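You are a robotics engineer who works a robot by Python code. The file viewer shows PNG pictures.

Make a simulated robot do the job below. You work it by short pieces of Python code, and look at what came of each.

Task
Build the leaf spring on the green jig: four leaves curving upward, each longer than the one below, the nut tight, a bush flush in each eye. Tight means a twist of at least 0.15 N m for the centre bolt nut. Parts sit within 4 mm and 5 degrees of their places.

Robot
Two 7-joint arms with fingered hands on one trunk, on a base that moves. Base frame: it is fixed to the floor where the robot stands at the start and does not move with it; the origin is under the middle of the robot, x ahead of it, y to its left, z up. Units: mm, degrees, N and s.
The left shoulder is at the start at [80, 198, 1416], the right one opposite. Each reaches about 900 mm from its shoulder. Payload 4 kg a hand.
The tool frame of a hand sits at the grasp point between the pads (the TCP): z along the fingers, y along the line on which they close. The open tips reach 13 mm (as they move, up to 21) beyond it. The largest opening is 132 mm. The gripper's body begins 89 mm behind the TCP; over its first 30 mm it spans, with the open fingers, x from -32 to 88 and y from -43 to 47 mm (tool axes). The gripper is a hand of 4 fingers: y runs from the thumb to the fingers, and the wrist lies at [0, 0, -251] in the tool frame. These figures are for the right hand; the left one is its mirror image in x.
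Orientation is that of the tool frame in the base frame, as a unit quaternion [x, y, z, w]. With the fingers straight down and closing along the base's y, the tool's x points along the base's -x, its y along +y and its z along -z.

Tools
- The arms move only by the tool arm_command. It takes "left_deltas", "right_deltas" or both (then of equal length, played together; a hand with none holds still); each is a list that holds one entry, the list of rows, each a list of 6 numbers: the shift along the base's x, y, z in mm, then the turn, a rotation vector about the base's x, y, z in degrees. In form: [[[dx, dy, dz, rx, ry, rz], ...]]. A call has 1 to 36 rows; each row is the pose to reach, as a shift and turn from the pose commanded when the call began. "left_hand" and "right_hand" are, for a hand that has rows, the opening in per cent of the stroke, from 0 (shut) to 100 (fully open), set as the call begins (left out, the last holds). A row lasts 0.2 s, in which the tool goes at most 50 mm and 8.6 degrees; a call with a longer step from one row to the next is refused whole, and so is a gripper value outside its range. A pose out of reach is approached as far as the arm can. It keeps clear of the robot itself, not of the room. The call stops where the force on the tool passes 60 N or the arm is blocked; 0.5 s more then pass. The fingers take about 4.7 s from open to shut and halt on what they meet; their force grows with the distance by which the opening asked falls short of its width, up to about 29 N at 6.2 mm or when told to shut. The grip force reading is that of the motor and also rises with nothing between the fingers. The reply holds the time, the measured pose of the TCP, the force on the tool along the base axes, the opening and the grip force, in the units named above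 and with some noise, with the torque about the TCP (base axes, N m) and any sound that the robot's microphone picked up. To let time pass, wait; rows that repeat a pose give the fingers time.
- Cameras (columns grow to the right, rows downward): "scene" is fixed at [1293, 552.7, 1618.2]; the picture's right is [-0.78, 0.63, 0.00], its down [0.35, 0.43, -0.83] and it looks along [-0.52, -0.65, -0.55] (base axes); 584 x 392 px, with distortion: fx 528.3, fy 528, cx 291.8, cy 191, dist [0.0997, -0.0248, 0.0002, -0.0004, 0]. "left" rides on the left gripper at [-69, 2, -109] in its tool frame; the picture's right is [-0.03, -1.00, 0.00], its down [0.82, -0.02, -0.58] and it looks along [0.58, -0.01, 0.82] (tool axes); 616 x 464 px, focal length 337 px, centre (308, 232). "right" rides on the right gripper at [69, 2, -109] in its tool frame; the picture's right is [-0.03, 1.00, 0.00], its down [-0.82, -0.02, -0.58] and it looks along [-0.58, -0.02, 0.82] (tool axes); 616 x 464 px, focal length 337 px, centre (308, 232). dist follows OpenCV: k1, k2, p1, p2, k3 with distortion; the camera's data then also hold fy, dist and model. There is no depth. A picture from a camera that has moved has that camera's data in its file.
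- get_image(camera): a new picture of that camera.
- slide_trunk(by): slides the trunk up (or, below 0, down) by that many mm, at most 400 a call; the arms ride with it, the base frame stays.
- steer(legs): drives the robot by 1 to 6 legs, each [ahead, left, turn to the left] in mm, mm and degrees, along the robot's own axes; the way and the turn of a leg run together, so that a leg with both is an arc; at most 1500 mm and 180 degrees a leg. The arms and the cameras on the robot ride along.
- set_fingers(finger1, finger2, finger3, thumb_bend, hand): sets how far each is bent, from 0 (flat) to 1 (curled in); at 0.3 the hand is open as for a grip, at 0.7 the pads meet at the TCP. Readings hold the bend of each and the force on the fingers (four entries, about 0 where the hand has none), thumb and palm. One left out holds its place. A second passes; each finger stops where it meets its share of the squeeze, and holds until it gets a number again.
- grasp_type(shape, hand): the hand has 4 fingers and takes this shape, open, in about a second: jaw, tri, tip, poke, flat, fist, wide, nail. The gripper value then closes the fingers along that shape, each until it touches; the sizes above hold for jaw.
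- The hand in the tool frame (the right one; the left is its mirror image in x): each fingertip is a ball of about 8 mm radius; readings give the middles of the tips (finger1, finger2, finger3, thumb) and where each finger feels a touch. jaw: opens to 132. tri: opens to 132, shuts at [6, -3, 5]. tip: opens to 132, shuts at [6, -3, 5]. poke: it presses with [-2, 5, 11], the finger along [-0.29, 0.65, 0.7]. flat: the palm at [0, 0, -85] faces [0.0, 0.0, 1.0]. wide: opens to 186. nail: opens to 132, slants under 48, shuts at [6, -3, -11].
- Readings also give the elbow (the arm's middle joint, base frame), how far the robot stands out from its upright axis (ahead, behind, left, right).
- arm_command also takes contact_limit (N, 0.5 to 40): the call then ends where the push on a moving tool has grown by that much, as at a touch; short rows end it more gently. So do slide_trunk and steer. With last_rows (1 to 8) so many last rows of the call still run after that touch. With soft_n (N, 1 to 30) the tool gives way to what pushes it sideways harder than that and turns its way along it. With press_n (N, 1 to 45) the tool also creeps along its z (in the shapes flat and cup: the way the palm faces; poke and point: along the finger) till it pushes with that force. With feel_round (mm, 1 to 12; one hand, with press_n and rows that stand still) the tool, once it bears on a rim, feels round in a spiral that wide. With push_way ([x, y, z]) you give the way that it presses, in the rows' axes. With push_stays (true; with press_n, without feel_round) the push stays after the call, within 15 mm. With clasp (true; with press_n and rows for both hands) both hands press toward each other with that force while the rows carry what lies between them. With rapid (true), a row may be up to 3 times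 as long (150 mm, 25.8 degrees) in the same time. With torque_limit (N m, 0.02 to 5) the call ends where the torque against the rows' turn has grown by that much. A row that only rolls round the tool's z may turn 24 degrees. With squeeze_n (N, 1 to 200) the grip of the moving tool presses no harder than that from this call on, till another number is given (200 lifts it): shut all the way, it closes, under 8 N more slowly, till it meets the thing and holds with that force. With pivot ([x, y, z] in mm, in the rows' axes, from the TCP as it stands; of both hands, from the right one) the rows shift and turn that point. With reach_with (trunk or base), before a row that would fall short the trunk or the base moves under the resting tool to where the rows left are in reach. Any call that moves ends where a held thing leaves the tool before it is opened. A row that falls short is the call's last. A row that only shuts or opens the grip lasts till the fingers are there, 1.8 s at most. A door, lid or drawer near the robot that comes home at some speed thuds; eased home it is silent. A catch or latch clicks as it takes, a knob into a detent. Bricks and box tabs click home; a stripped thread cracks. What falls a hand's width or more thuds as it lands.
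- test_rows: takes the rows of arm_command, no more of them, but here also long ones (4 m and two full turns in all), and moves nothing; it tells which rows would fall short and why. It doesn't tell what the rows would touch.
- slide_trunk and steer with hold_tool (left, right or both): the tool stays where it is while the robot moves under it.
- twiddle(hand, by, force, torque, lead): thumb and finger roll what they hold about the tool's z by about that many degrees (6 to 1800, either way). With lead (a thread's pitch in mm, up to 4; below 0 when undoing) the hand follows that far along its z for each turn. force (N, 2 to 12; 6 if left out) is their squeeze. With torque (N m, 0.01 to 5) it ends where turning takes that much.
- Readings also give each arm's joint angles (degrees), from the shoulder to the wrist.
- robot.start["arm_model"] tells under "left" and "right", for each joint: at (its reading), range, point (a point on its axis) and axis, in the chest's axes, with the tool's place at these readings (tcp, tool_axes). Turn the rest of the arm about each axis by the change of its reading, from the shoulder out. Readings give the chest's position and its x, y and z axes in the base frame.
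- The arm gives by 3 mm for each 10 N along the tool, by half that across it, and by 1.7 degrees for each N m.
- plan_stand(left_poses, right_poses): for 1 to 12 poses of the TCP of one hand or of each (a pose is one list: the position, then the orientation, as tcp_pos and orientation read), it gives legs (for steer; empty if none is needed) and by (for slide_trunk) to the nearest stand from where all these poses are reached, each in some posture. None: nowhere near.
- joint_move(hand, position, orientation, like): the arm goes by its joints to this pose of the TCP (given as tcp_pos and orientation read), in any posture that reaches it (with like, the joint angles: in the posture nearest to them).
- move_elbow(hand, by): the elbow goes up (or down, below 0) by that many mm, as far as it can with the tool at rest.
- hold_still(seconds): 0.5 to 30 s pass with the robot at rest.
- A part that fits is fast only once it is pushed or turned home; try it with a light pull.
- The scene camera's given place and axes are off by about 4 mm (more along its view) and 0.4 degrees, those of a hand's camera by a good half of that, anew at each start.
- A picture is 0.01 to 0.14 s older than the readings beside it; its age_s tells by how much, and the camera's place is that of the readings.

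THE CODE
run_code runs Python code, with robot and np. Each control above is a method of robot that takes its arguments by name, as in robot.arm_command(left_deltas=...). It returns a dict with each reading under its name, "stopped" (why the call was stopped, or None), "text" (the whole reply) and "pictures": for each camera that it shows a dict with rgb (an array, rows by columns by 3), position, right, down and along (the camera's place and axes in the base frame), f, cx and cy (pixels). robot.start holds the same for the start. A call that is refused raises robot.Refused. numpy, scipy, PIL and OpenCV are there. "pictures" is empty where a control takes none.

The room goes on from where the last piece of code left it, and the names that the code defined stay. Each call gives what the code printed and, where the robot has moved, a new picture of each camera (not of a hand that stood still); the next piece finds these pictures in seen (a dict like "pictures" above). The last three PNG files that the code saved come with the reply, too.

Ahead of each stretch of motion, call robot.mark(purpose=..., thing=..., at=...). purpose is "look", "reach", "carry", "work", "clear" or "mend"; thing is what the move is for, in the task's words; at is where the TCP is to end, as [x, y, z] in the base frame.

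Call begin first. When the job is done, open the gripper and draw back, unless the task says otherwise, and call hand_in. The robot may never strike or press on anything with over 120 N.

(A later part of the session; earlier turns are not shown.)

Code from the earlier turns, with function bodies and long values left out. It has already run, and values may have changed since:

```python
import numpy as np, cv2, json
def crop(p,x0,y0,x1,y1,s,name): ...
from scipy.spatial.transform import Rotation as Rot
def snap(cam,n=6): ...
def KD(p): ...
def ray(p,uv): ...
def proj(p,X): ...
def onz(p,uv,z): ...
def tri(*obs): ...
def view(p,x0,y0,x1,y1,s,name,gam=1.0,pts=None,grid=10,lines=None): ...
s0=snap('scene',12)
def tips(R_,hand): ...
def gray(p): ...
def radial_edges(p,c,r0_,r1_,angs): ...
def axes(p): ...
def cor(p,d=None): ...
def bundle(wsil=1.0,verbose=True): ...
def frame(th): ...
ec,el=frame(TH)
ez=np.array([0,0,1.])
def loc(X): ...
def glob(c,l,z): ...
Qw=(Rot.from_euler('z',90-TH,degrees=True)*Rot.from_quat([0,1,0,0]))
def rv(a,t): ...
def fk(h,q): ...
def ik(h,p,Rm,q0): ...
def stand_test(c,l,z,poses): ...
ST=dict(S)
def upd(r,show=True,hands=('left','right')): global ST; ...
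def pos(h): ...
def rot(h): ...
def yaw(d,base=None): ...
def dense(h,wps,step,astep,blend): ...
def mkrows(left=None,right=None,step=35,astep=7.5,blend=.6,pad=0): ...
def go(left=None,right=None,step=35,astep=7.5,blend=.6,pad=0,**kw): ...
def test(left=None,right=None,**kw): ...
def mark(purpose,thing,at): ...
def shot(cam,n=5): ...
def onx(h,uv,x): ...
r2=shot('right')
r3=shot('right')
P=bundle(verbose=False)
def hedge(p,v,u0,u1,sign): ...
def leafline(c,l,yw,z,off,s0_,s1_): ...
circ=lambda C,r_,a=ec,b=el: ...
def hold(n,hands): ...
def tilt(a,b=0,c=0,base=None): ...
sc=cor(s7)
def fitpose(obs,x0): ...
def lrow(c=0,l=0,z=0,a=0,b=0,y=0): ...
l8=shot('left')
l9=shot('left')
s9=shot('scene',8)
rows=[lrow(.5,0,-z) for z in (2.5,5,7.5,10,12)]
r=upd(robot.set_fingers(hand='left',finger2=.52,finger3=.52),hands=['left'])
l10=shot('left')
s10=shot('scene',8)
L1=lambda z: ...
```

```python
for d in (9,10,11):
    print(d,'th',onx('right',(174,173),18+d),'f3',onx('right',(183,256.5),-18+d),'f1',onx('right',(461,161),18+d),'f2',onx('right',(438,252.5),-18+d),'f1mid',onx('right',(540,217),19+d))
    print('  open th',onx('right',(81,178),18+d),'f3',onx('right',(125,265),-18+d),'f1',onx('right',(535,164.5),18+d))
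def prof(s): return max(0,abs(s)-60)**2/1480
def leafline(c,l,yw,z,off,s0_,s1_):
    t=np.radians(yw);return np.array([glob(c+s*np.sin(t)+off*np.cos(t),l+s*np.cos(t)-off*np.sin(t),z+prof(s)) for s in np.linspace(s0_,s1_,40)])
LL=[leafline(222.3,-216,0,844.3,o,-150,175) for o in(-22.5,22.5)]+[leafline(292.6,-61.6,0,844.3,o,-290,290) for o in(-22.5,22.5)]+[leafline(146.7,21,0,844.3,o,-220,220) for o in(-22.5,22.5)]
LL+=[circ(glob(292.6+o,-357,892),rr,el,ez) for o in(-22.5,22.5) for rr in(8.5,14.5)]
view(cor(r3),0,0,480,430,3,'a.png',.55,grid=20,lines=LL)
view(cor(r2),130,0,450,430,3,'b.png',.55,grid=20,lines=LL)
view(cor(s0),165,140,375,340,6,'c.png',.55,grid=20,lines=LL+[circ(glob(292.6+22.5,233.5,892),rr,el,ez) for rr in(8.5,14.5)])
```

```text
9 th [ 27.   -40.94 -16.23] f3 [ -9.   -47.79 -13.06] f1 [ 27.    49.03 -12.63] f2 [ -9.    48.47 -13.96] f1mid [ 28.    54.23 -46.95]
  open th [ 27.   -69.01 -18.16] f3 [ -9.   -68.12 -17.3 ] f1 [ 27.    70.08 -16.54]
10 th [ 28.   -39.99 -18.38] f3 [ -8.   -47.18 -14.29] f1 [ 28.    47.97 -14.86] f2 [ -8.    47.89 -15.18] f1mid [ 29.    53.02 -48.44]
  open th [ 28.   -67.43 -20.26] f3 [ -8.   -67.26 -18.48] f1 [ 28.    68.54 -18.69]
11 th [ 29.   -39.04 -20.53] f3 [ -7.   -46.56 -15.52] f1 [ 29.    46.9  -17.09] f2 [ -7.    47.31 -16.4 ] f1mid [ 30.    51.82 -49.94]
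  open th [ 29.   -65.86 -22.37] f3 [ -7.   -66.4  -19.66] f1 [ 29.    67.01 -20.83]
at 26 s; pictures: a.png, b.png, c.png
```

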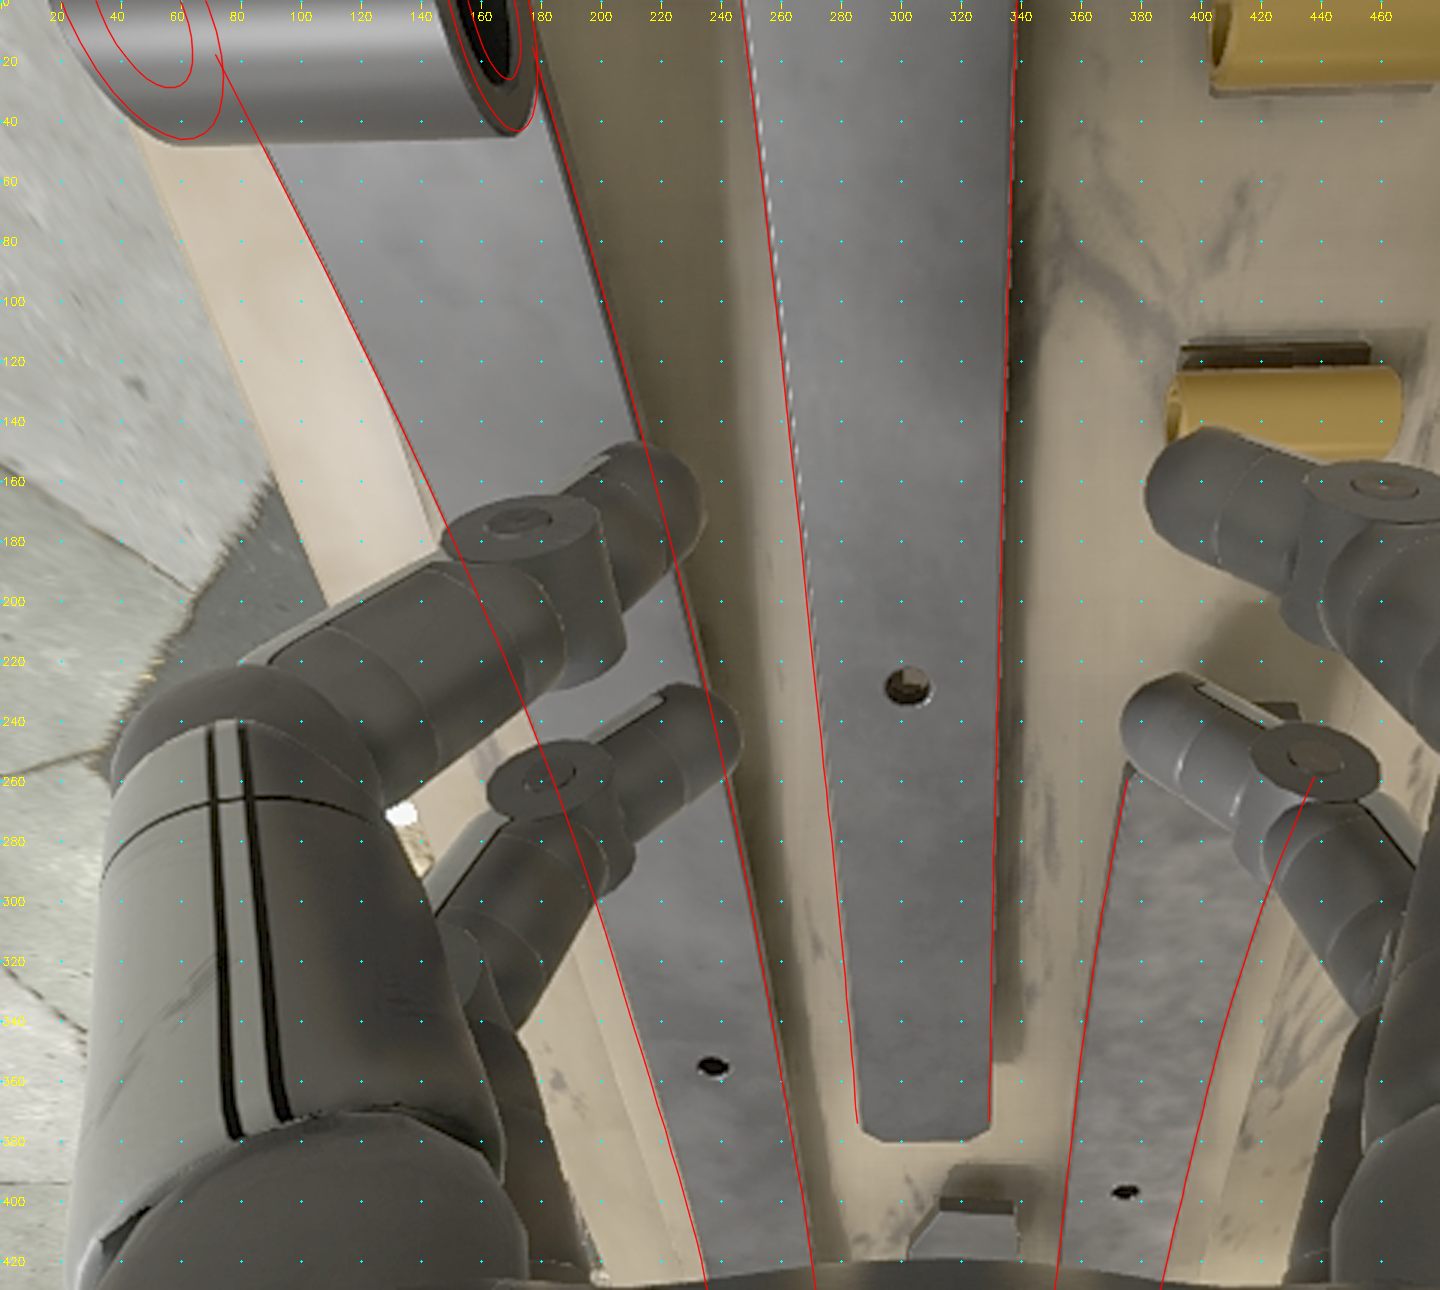

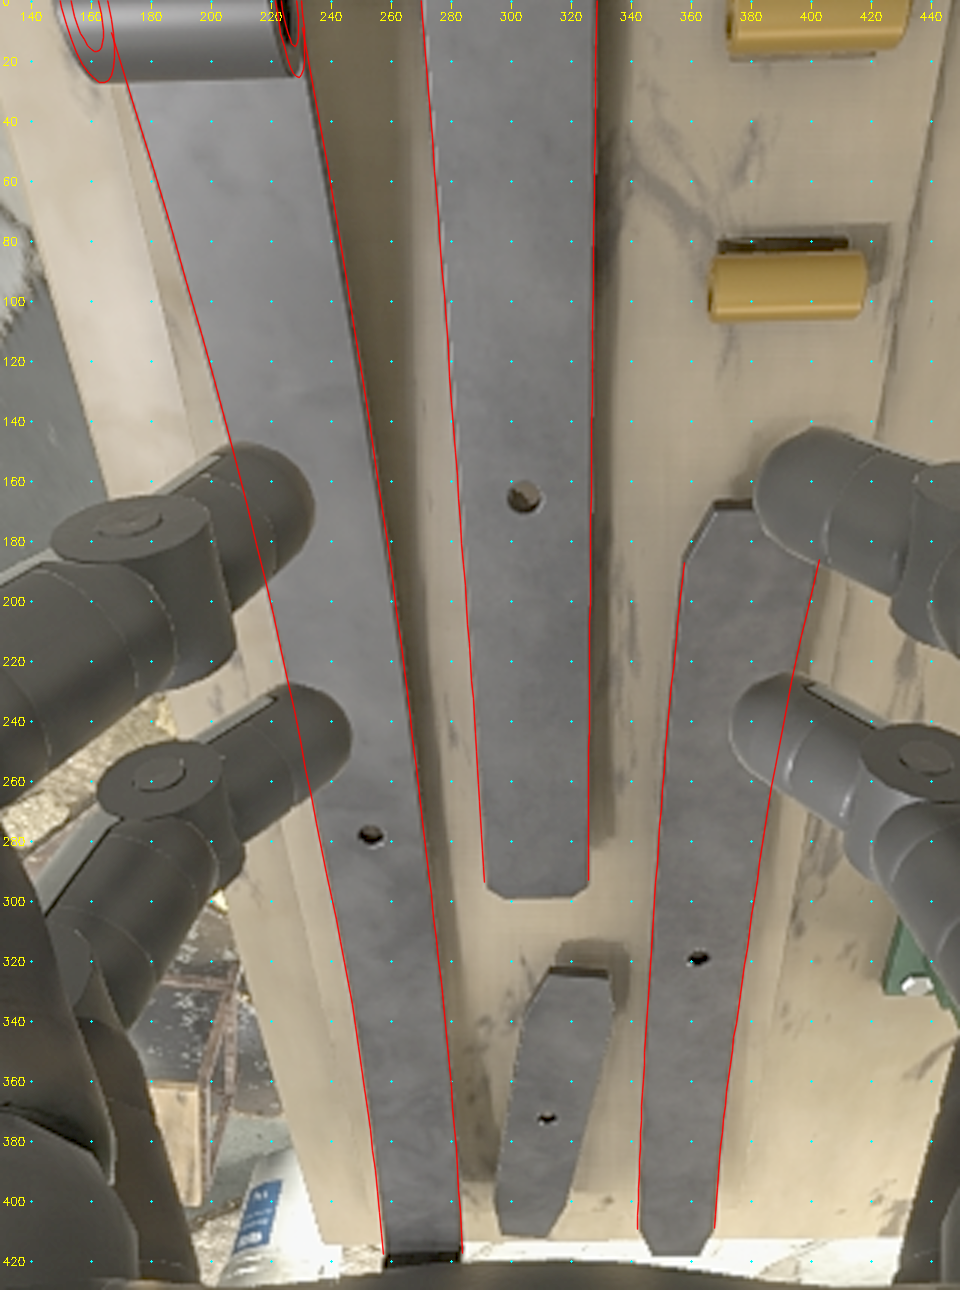

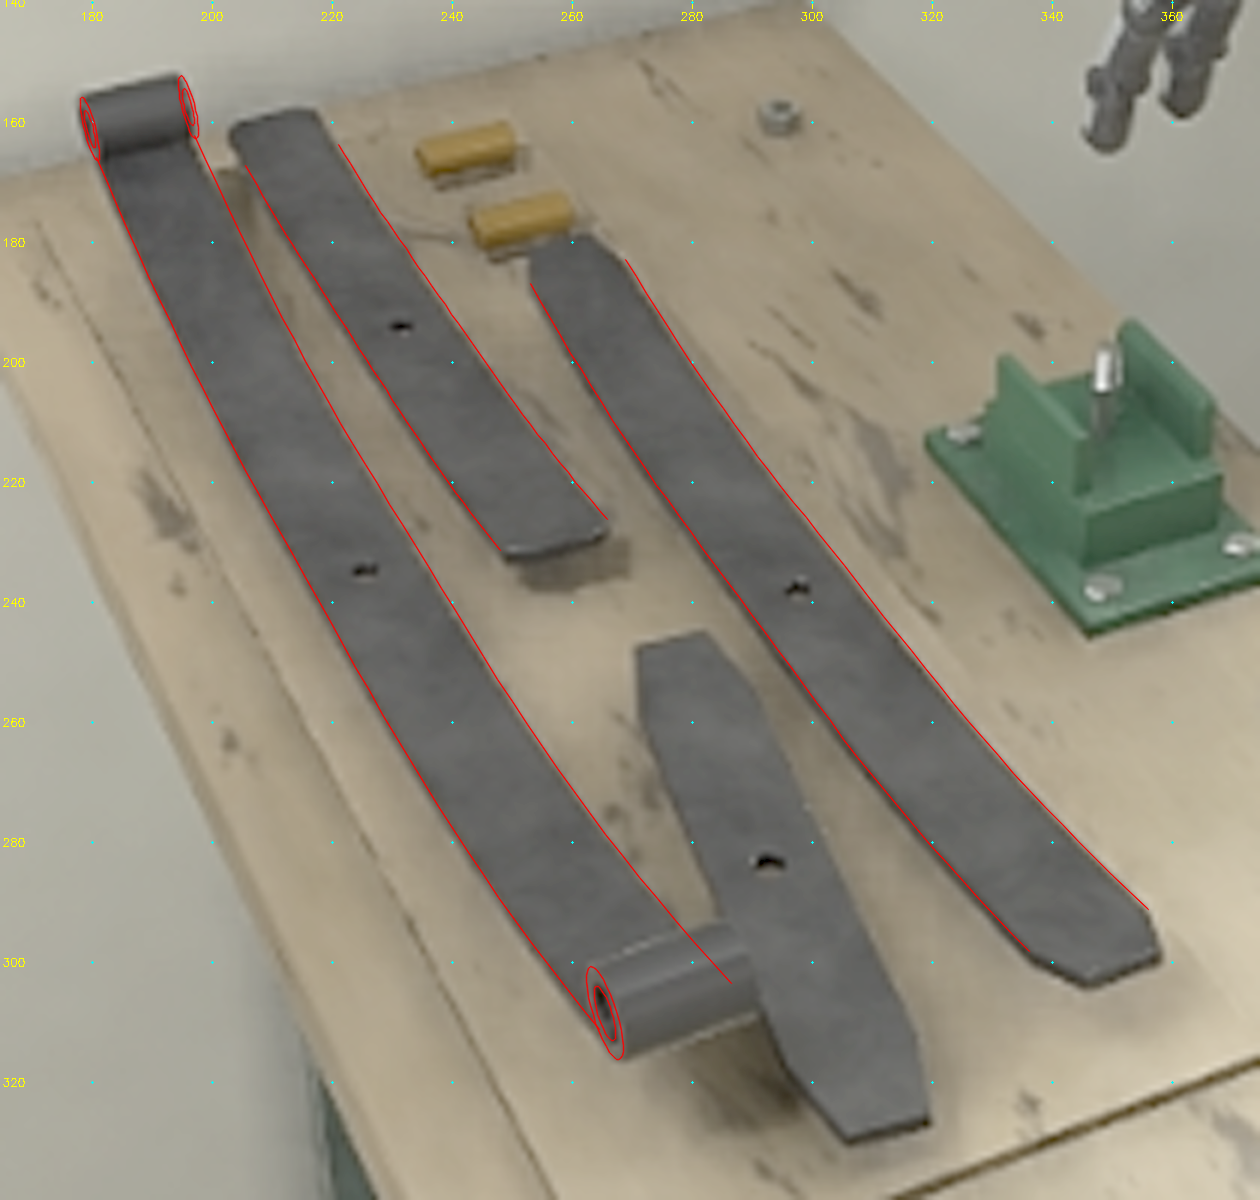

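```python
Lw=[(glob(4,-66,915),tilt(3)),(glob(120,-100,920),Qw),(glob(222.5,-126,895),Qw),(glob(222.5,-126,863),Qw)]
Rw=[(glob(215,-286,880),yaw(-2.5))]
t=robot.test_rows(**mkrows(Lw,Rw))['text'];print(t)
if t.startswith('every'):
    mark('reach','second leaf',glob(222.5,-126,845))
    r=go(Lw,Rw,step=32,left_hand=39,right_hand=39)
    l11=shot('left');r11=shot('right')
    print(ST['left_fingertips'],ST['right_fingertips'])
    for h,p,n in(('left',l11,'a.png'),('right',r11,'b.png')):
        T=tips(ST,h);T[:,2]=844.3
        view(cor(p),120,0,500,400,3,n,.55,grid=20,lines=[leafline(222.3,-216,0,844.3,o,-160,175) for o in(-22.5,22.5)]+[circ(t,8) for t in T]+[circ(glob(222.3,-216,844.3),5.7)])
```

```text
every row is in reach
left fingertips at the last pose, as now bent (base frame): [[725.0, -332.0, 863.0], [690.0, -361.0, 858.0], [765.0, -378.0, 858.0], [753.0, -338.0, 862.0]]
right fingertips at the last pose, as now bent (base frame): [[648.0, -514.0, 875.0], [658.0, -479.0, 875.0], [726.0, -499.0, 875.0], [715.0, -533.0, 875.0]]
t 29.3 stopped None {"left joints allow a turn about the tool's z of": [170.0, -180.0], "right joints allow a turn about the tool's z of": [230.0, -130.0]}
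  left [ 222.62 -124.09  862.8 ] rot [0.05 0.25 0.08] F [0.32 0.38 0.8 ] T [-0.02 -0.04  0.  ] w 51.8 g 0.1 [0.1, 0.0, 0.0, 0.0, 0.0, 0.0]
  right [ 213.06 -285.5   880.  ] rot [-0.05 -0.25 -2.38] F [ 0.41 -0.    0.  ] T [-0.03  0.    0.02] w 51.4 g 0.1 [0.1, 0.0, 0.1, 0.0, 0.1, 0.0]
[[-18.3, 33.7, 4.6], [17.6, 34.4, 5.0], [17.9, -34.2, 5.5], [-18.9, -34.2, 4.8]] [[18.4, 32.4, 4.8], [-18.2, 33.5, 5.3], [-17.8, -33.3, 5.4], [18.1, -32.8, 5.0]]
at 29 s; pictures: scene, right, left, a.png, b.png
```

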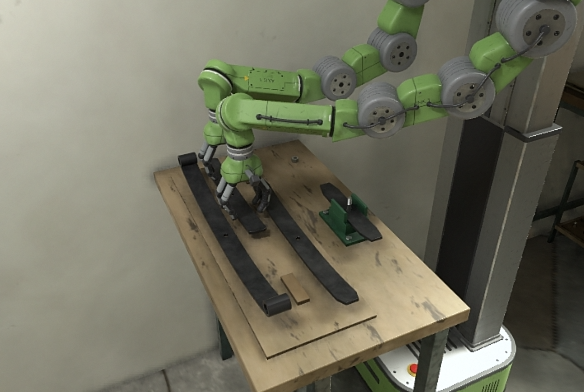

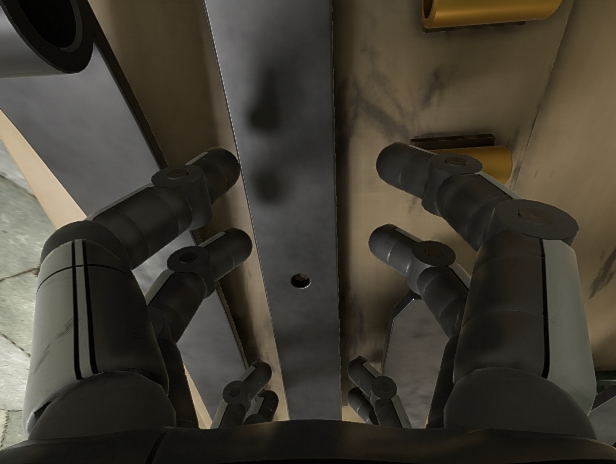

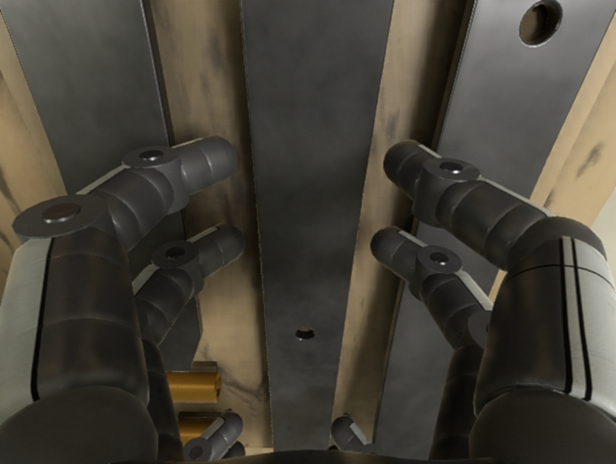

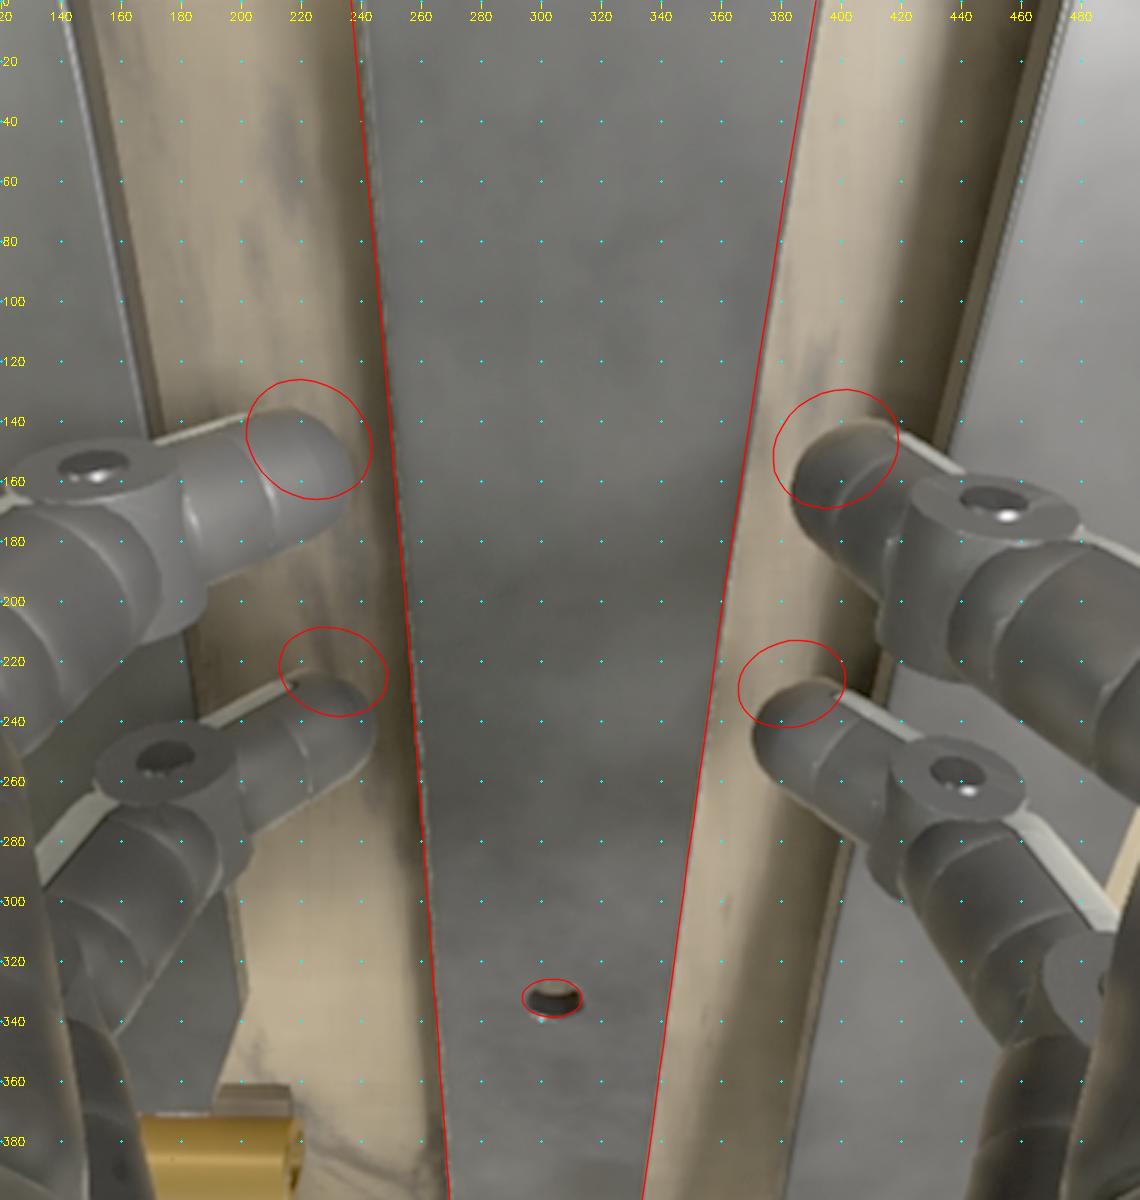

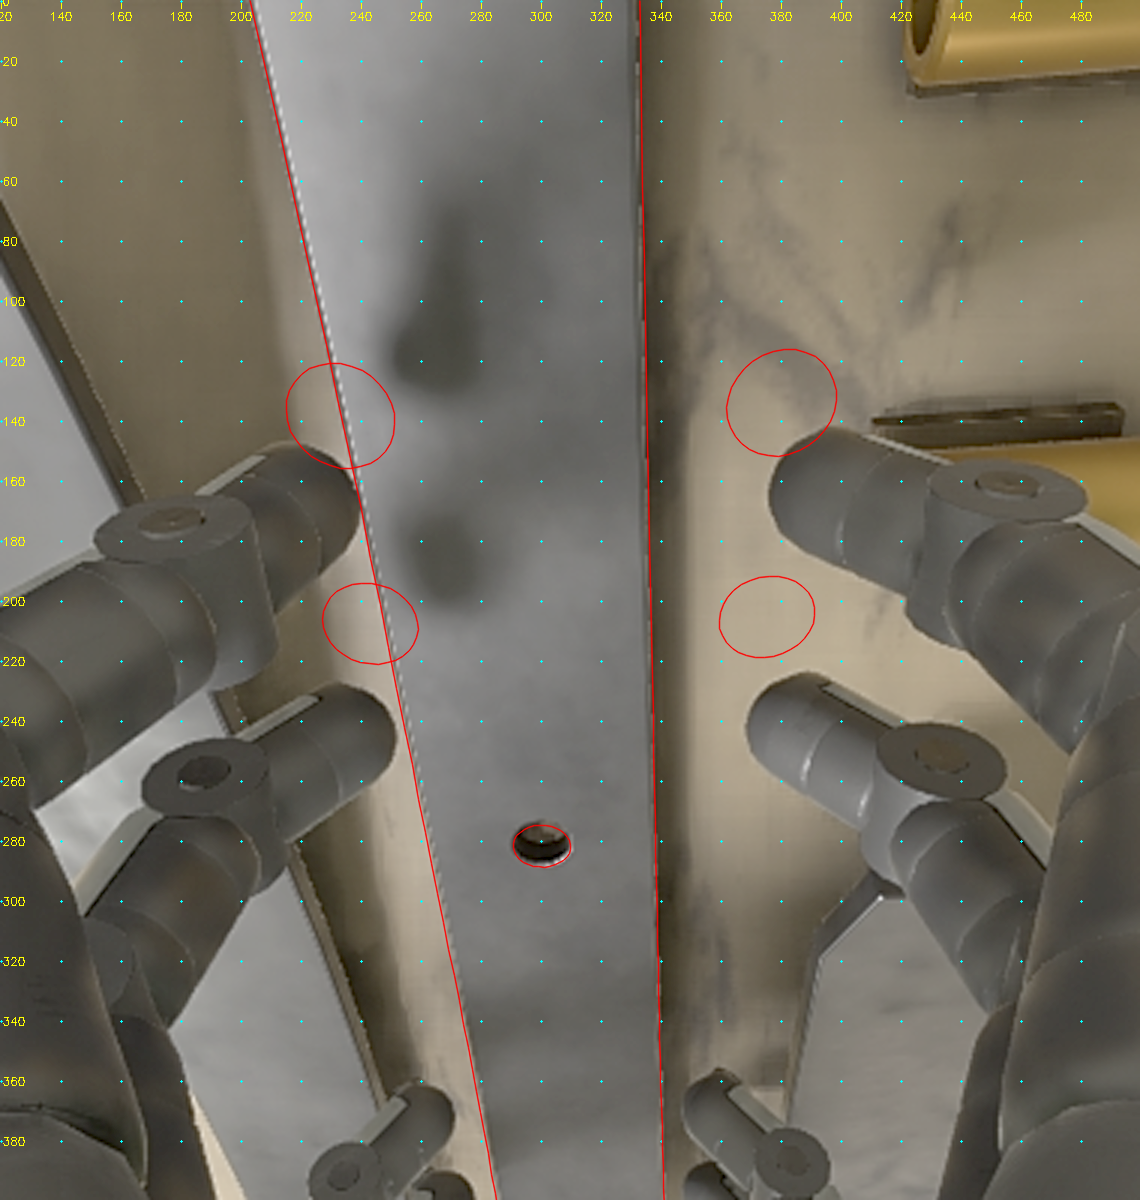

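```python
r=go(left=[glob(222.7,-124.3,844.6)],step=6,contact_limit=6)
if r['stopped'] is None:
    r=upd(robot.arm_command(**hold(2,['left']),left_hand=0,squeeze_n=18),hands=['left']);print(ST['left_fingertips'])
    if r['stopped'] is None:
        mark('carry','second leaf',pos('left'))
        r=upd(robot.arm_command(left_deltas=[[lrow(y=-a) for a in(.6,1.5,2.4,3)]]),hands=['left'])
l12=shot('left');r12=shot('right')
def ov2(pl,pr,c,l,yw,z,s0_=-160,s1_=175,extra=[]):
    for h,p,n in(('left',pl,'a.png'),('right',pr,'b.png')):
        T=tips(ST,h);T[:,2]=z
        view(cor(p),120,0,500,400,3,n,.55,grid=20,lines=[leafline(c,l,yw,z,o,s0_,s1_) for o in(-22.2,22.2)]+[circ(t,8) for t in T]+[circ(glob(c,l,z),5.7)]+extra)
ov2(l12,r12,217.6,-216,3,844.3)
```

```text
t 30.8 stopped None {'left_touch': [None, [19.7, 55.2, -8.2], [18.2, -48.5, -0.7], None], "left joints allow a turn about the tool's z of": [170.0, -180.0]}
  left [ 222.16 -125.63  845.2 ] rot [0.05 0.25 0.  ] F [0.32 0.8  1.4 ] T [-0.01 -0.01  0.  ] w 51.3 g 0.1 [0.0, 0.9, 1.4, 0.0, 0.1, 0.0]
t 32.9 stopped stopped in row 2 (left hand): the held thing left the tool; the commanded pose is now the measured one {'left_mean force': [0.23, 0.3, -1.37], 'left_touch': [[-18.2, 31.0, -40.3], [18.5, 28.0, -35.4], None, None], 'right_mean force': [0.05, -0.18, 0.11], "left joints allow a turn about the tool's z of": [170.0, -180.0], 'stopped in row 2 (left hand)': 'the held thing left the tool; the commanded pose is now the measured one'}
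  left [ 221.97 -125.27  840.5 ] rot [0.48 0.06 0.33] F [ 0.24 -0.15 -5.9 ] T [ 0.07 -0.14  0.03] w 15.7 g 18.2 [0.5, 2.2, 0.1, 0.0, 0.0, 0.1]
[[-18.0, 2.8, -0.8], [17.8, 2.3, -0.7], [17.3, -6.8, 0.6], [-19.5, -8.0, 1.2]]
at 33 s; pictures: scene, left, a.png, b.png
```

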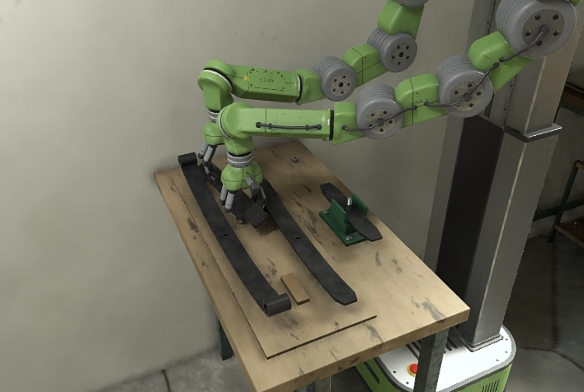

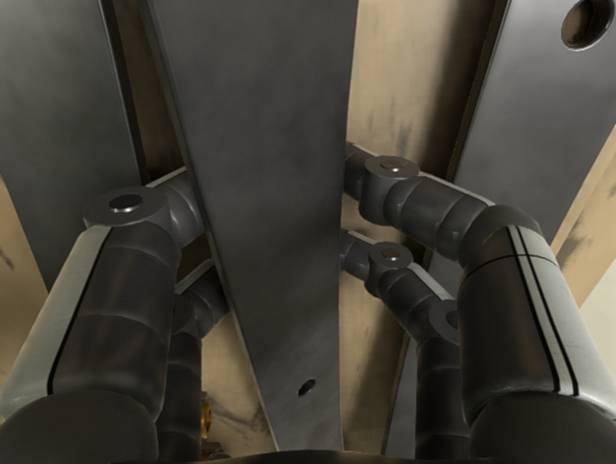

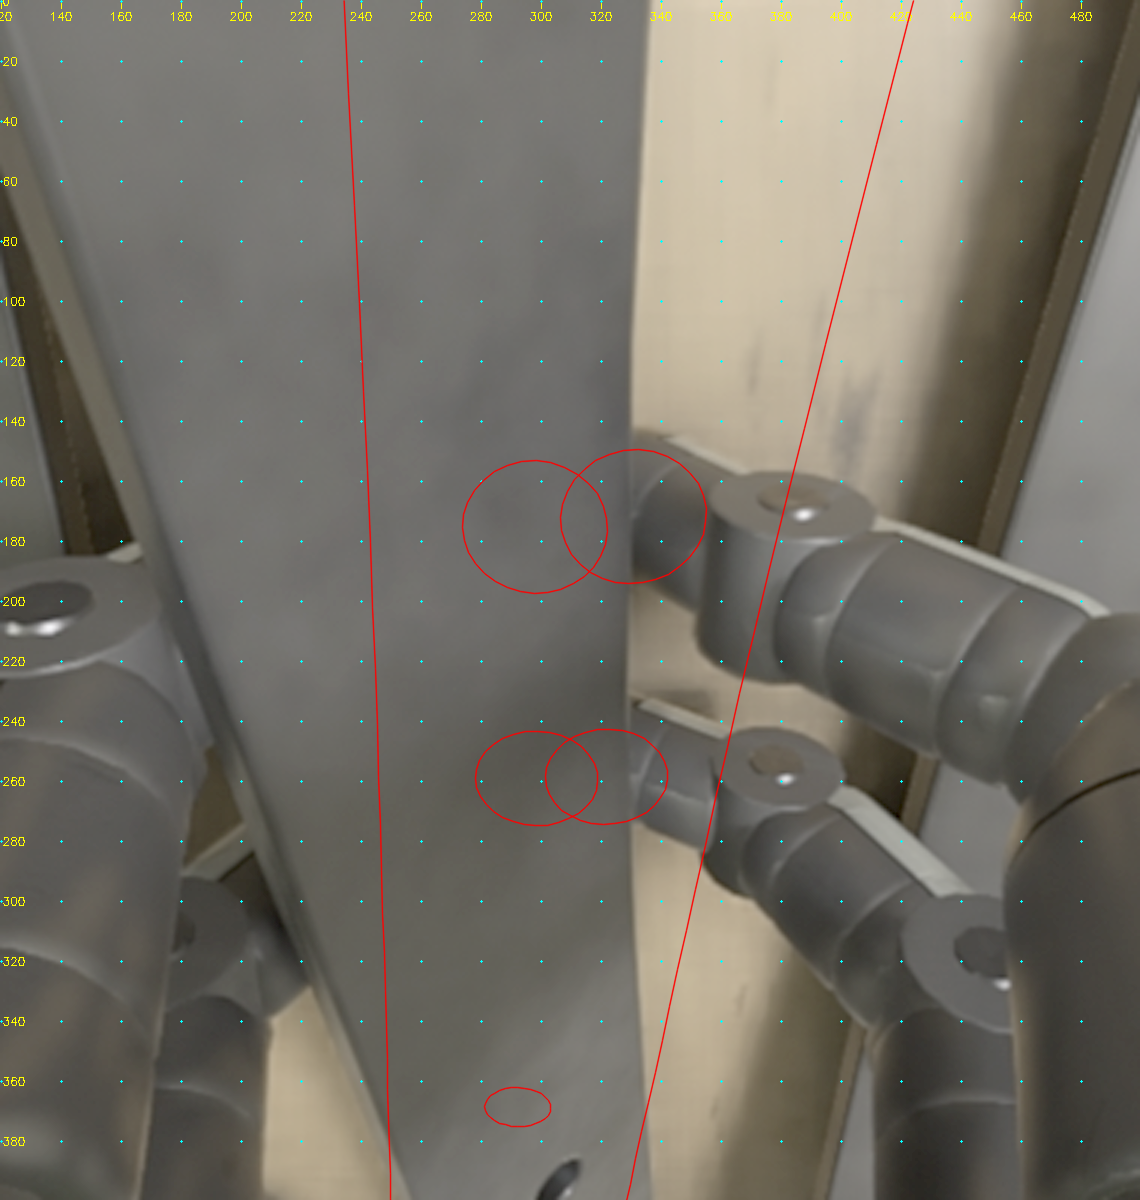

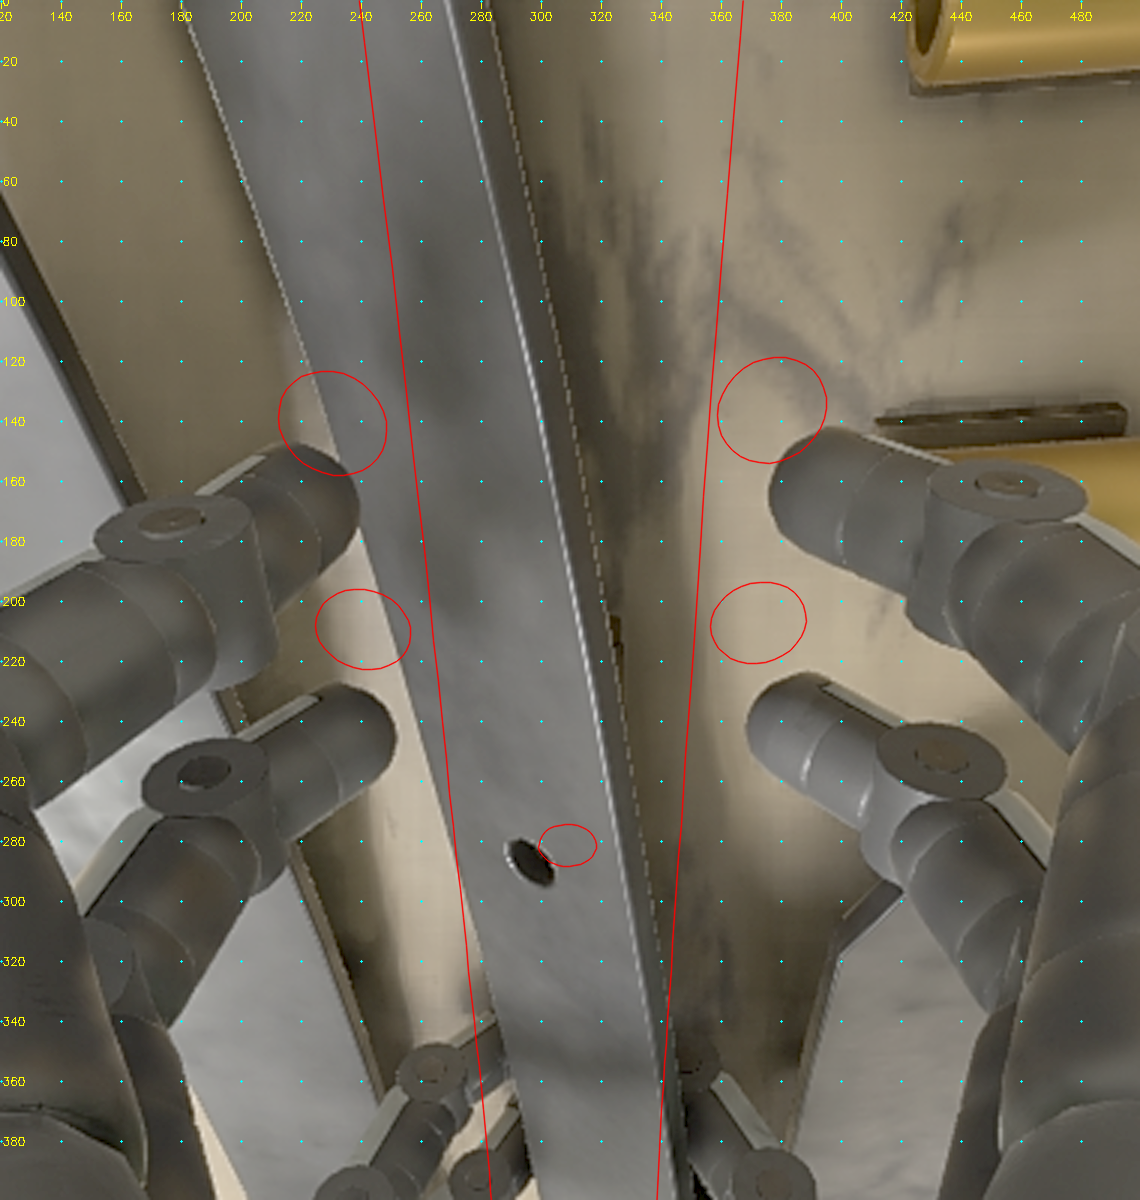

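```python
X,e=tri((cor(l11),(304.3,333)),(cor(r11),(300.3,281)));print('hole before',loc(X),e)
X,e=tri((cor(l12),(305.5,394.5)),(cor(r12),(296.7,287)));print('hole now',loc(X),e)
s12=shot('scene',8);l12=shot('left');r12=shot('right')
for p in(l11,r11,l12,r12):
    h=p['cam'];Rm=Rot.from_quat(p['st'][h+'_orientation']).as_matrix();print(h,Rm.T@(p['position']-p['st'][h+'_tcp_pos']))
view(cor(s12),170,140,370,340,6,'a.png',.55,grid=10,lines=[leafline(292.6,-61.6,0,844.3,o,-290,290) for o in(-22.5,22.5)]+[leafline(146.7,21,0,844.3,o,-220,220) for o in(-22.5,22.5)])
view(cor(l12),0,0,616,464,2,'b.png',.55,grid=20)
view(cor(r12),0,0,616,464,2,'c.png',.55,grid=20)
```

```text
hole before [ 222.48 -216.52  844.3 ] [array([-0.5, -0. ]), array([-0.5,  0. ])]
hole now [ 224.36 -221.97  854.56] [array([-0.8, -0.1]), array([-0.7,  0.1])]
left [ -69.49    2.12 -109.63]
right [  67.66    1.84 -107.45]
left [ -68.91    0.9  -109.42]
right [  68.79    3.39 -108.22]
at 33 s; pictures: a.png, b.png, c.png
```

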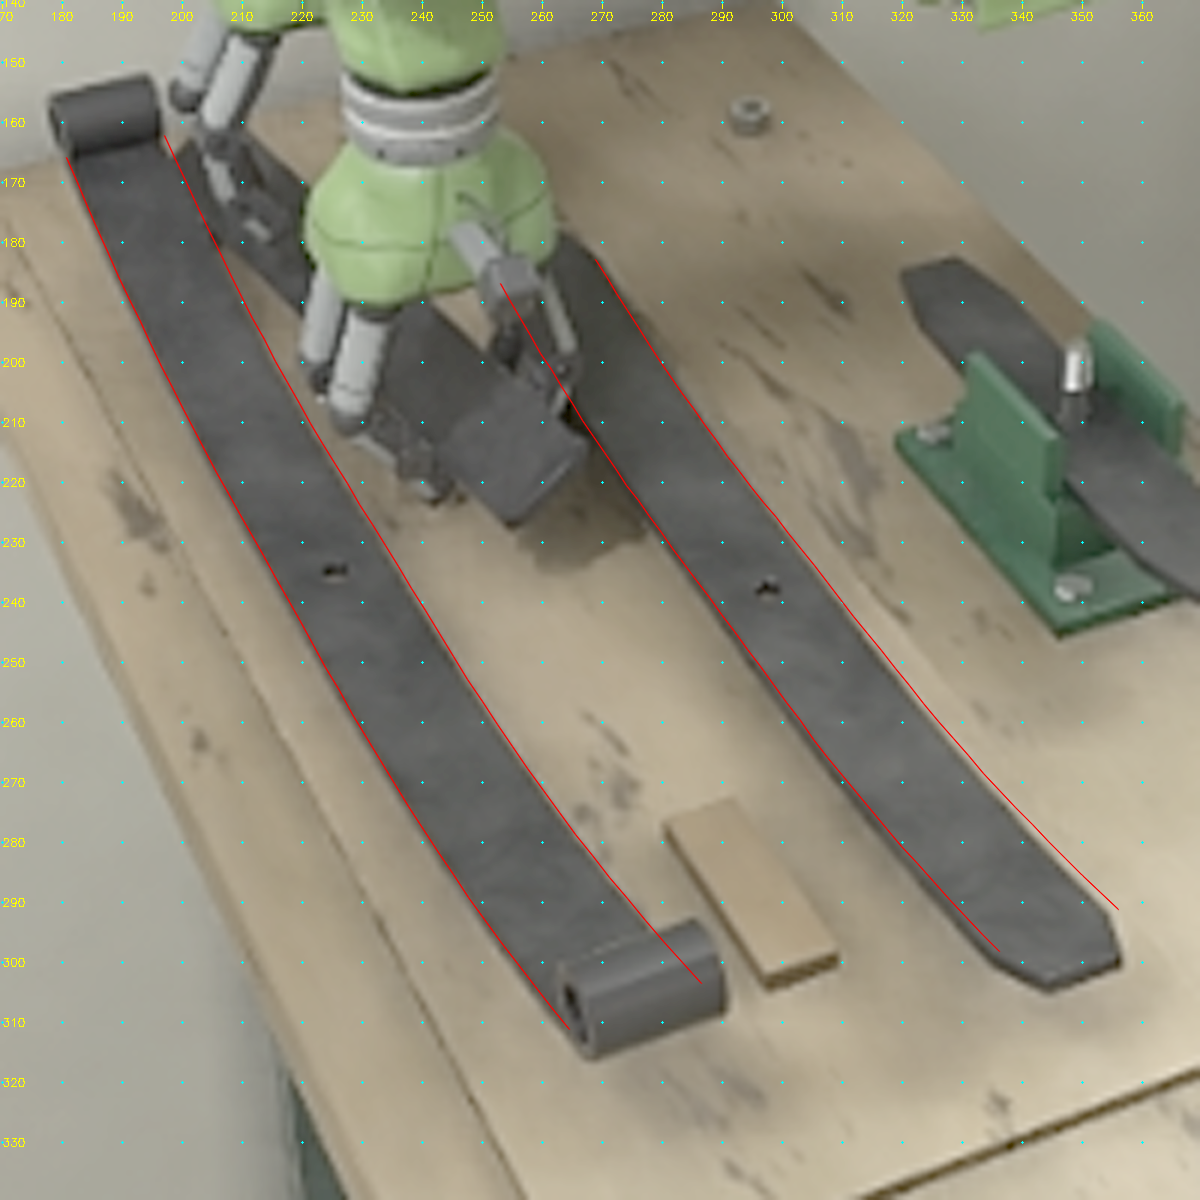

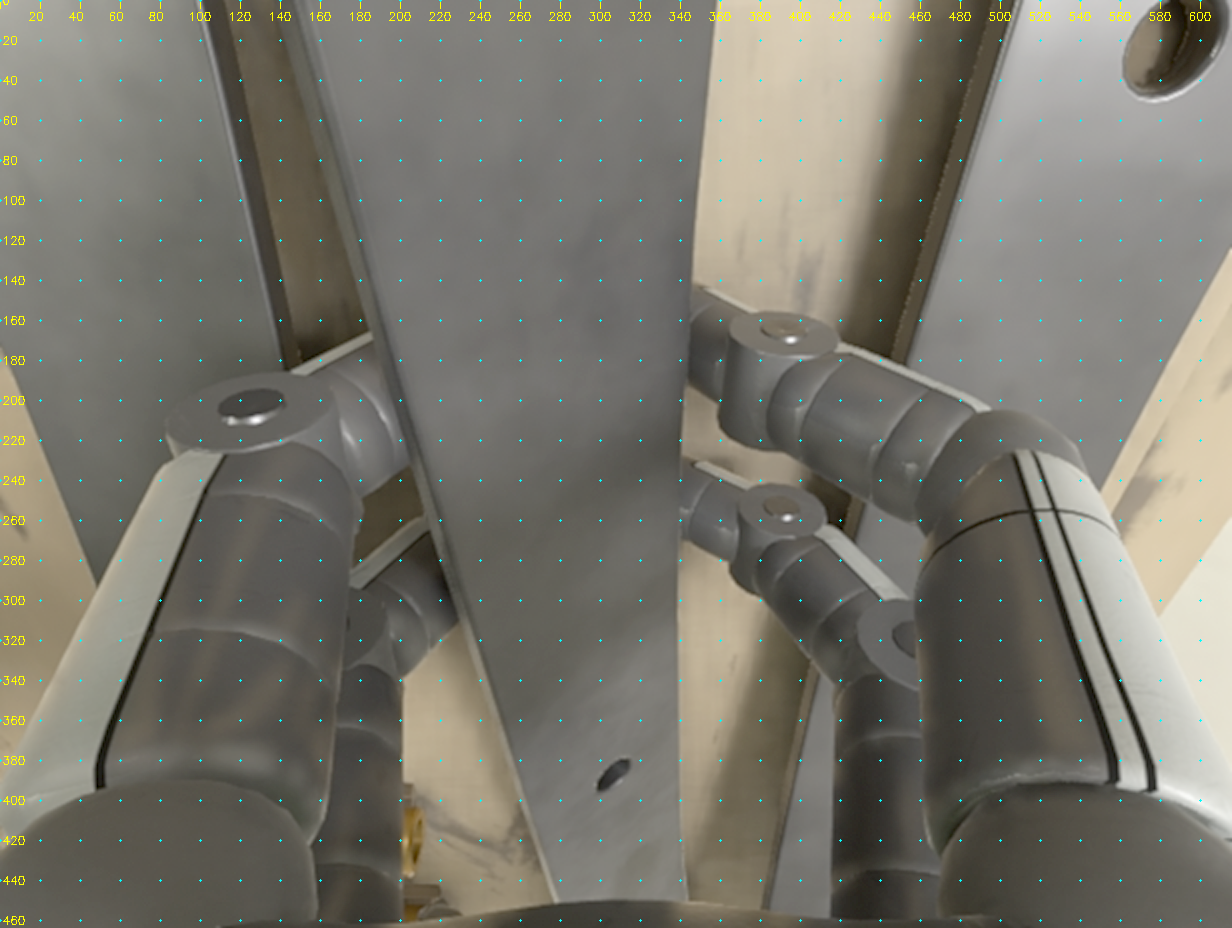

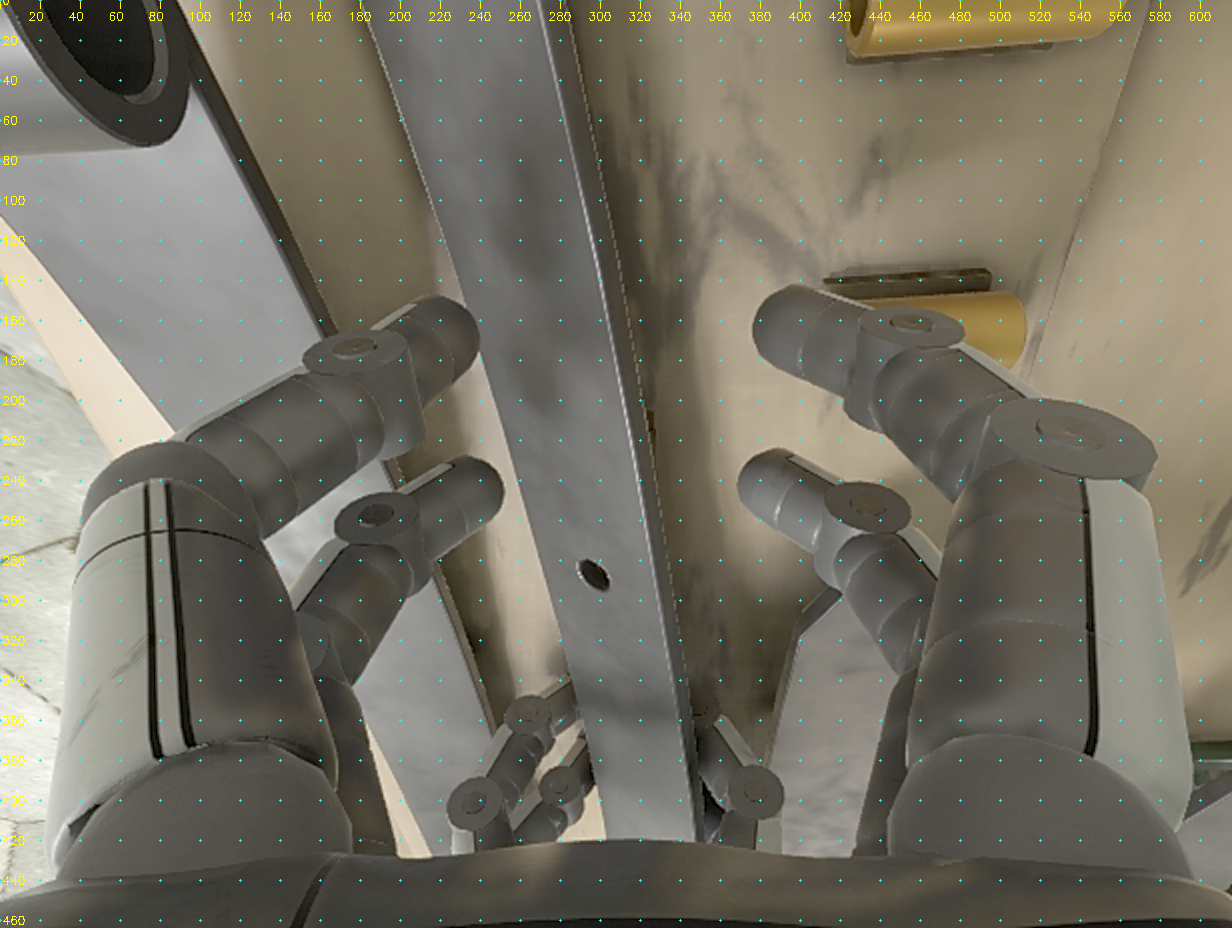

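```python
mark('mend','second leaf',pos('left')+[0,0,6])
r=upd(robot.arm_command(left_deltas=[[lrow(0,0,min(5,.7*k)) for k in range(1,11)]],left_hand=38),hands=['left']);print(ST['left_fingertips'])
l13=shot('left');r13=shot('right')
ov2(l13,r13,222.3,-220,0,844.3)
```

```text
t 36.1 stopped None {'left_mean force': [0.01, 0.36, -0.14], 'right_mean force': [-0.13, 0.19, 0.22], "left joints allow a turn about the tool's z of": [170.0, -180.0]}
  left [ 222.32 -124.98  846.9 ] rot [0.46 0.22 0.16] F [ 0.14 -0.58  0.2 ] T [ 0.01  0.02 -0.01] w 51.2 g 0.0 [0.0, 0.0, 0.0, 0.1, 0.0, 0.0]
[[-17.6, 32.7, 4.8], [17.8, 33.0, 5.2], [18.2, -33.1, 4.8], [-19.0, -32.5, 5.6]]
at 36 s; pictures: scene, left, a.png, b.png
```

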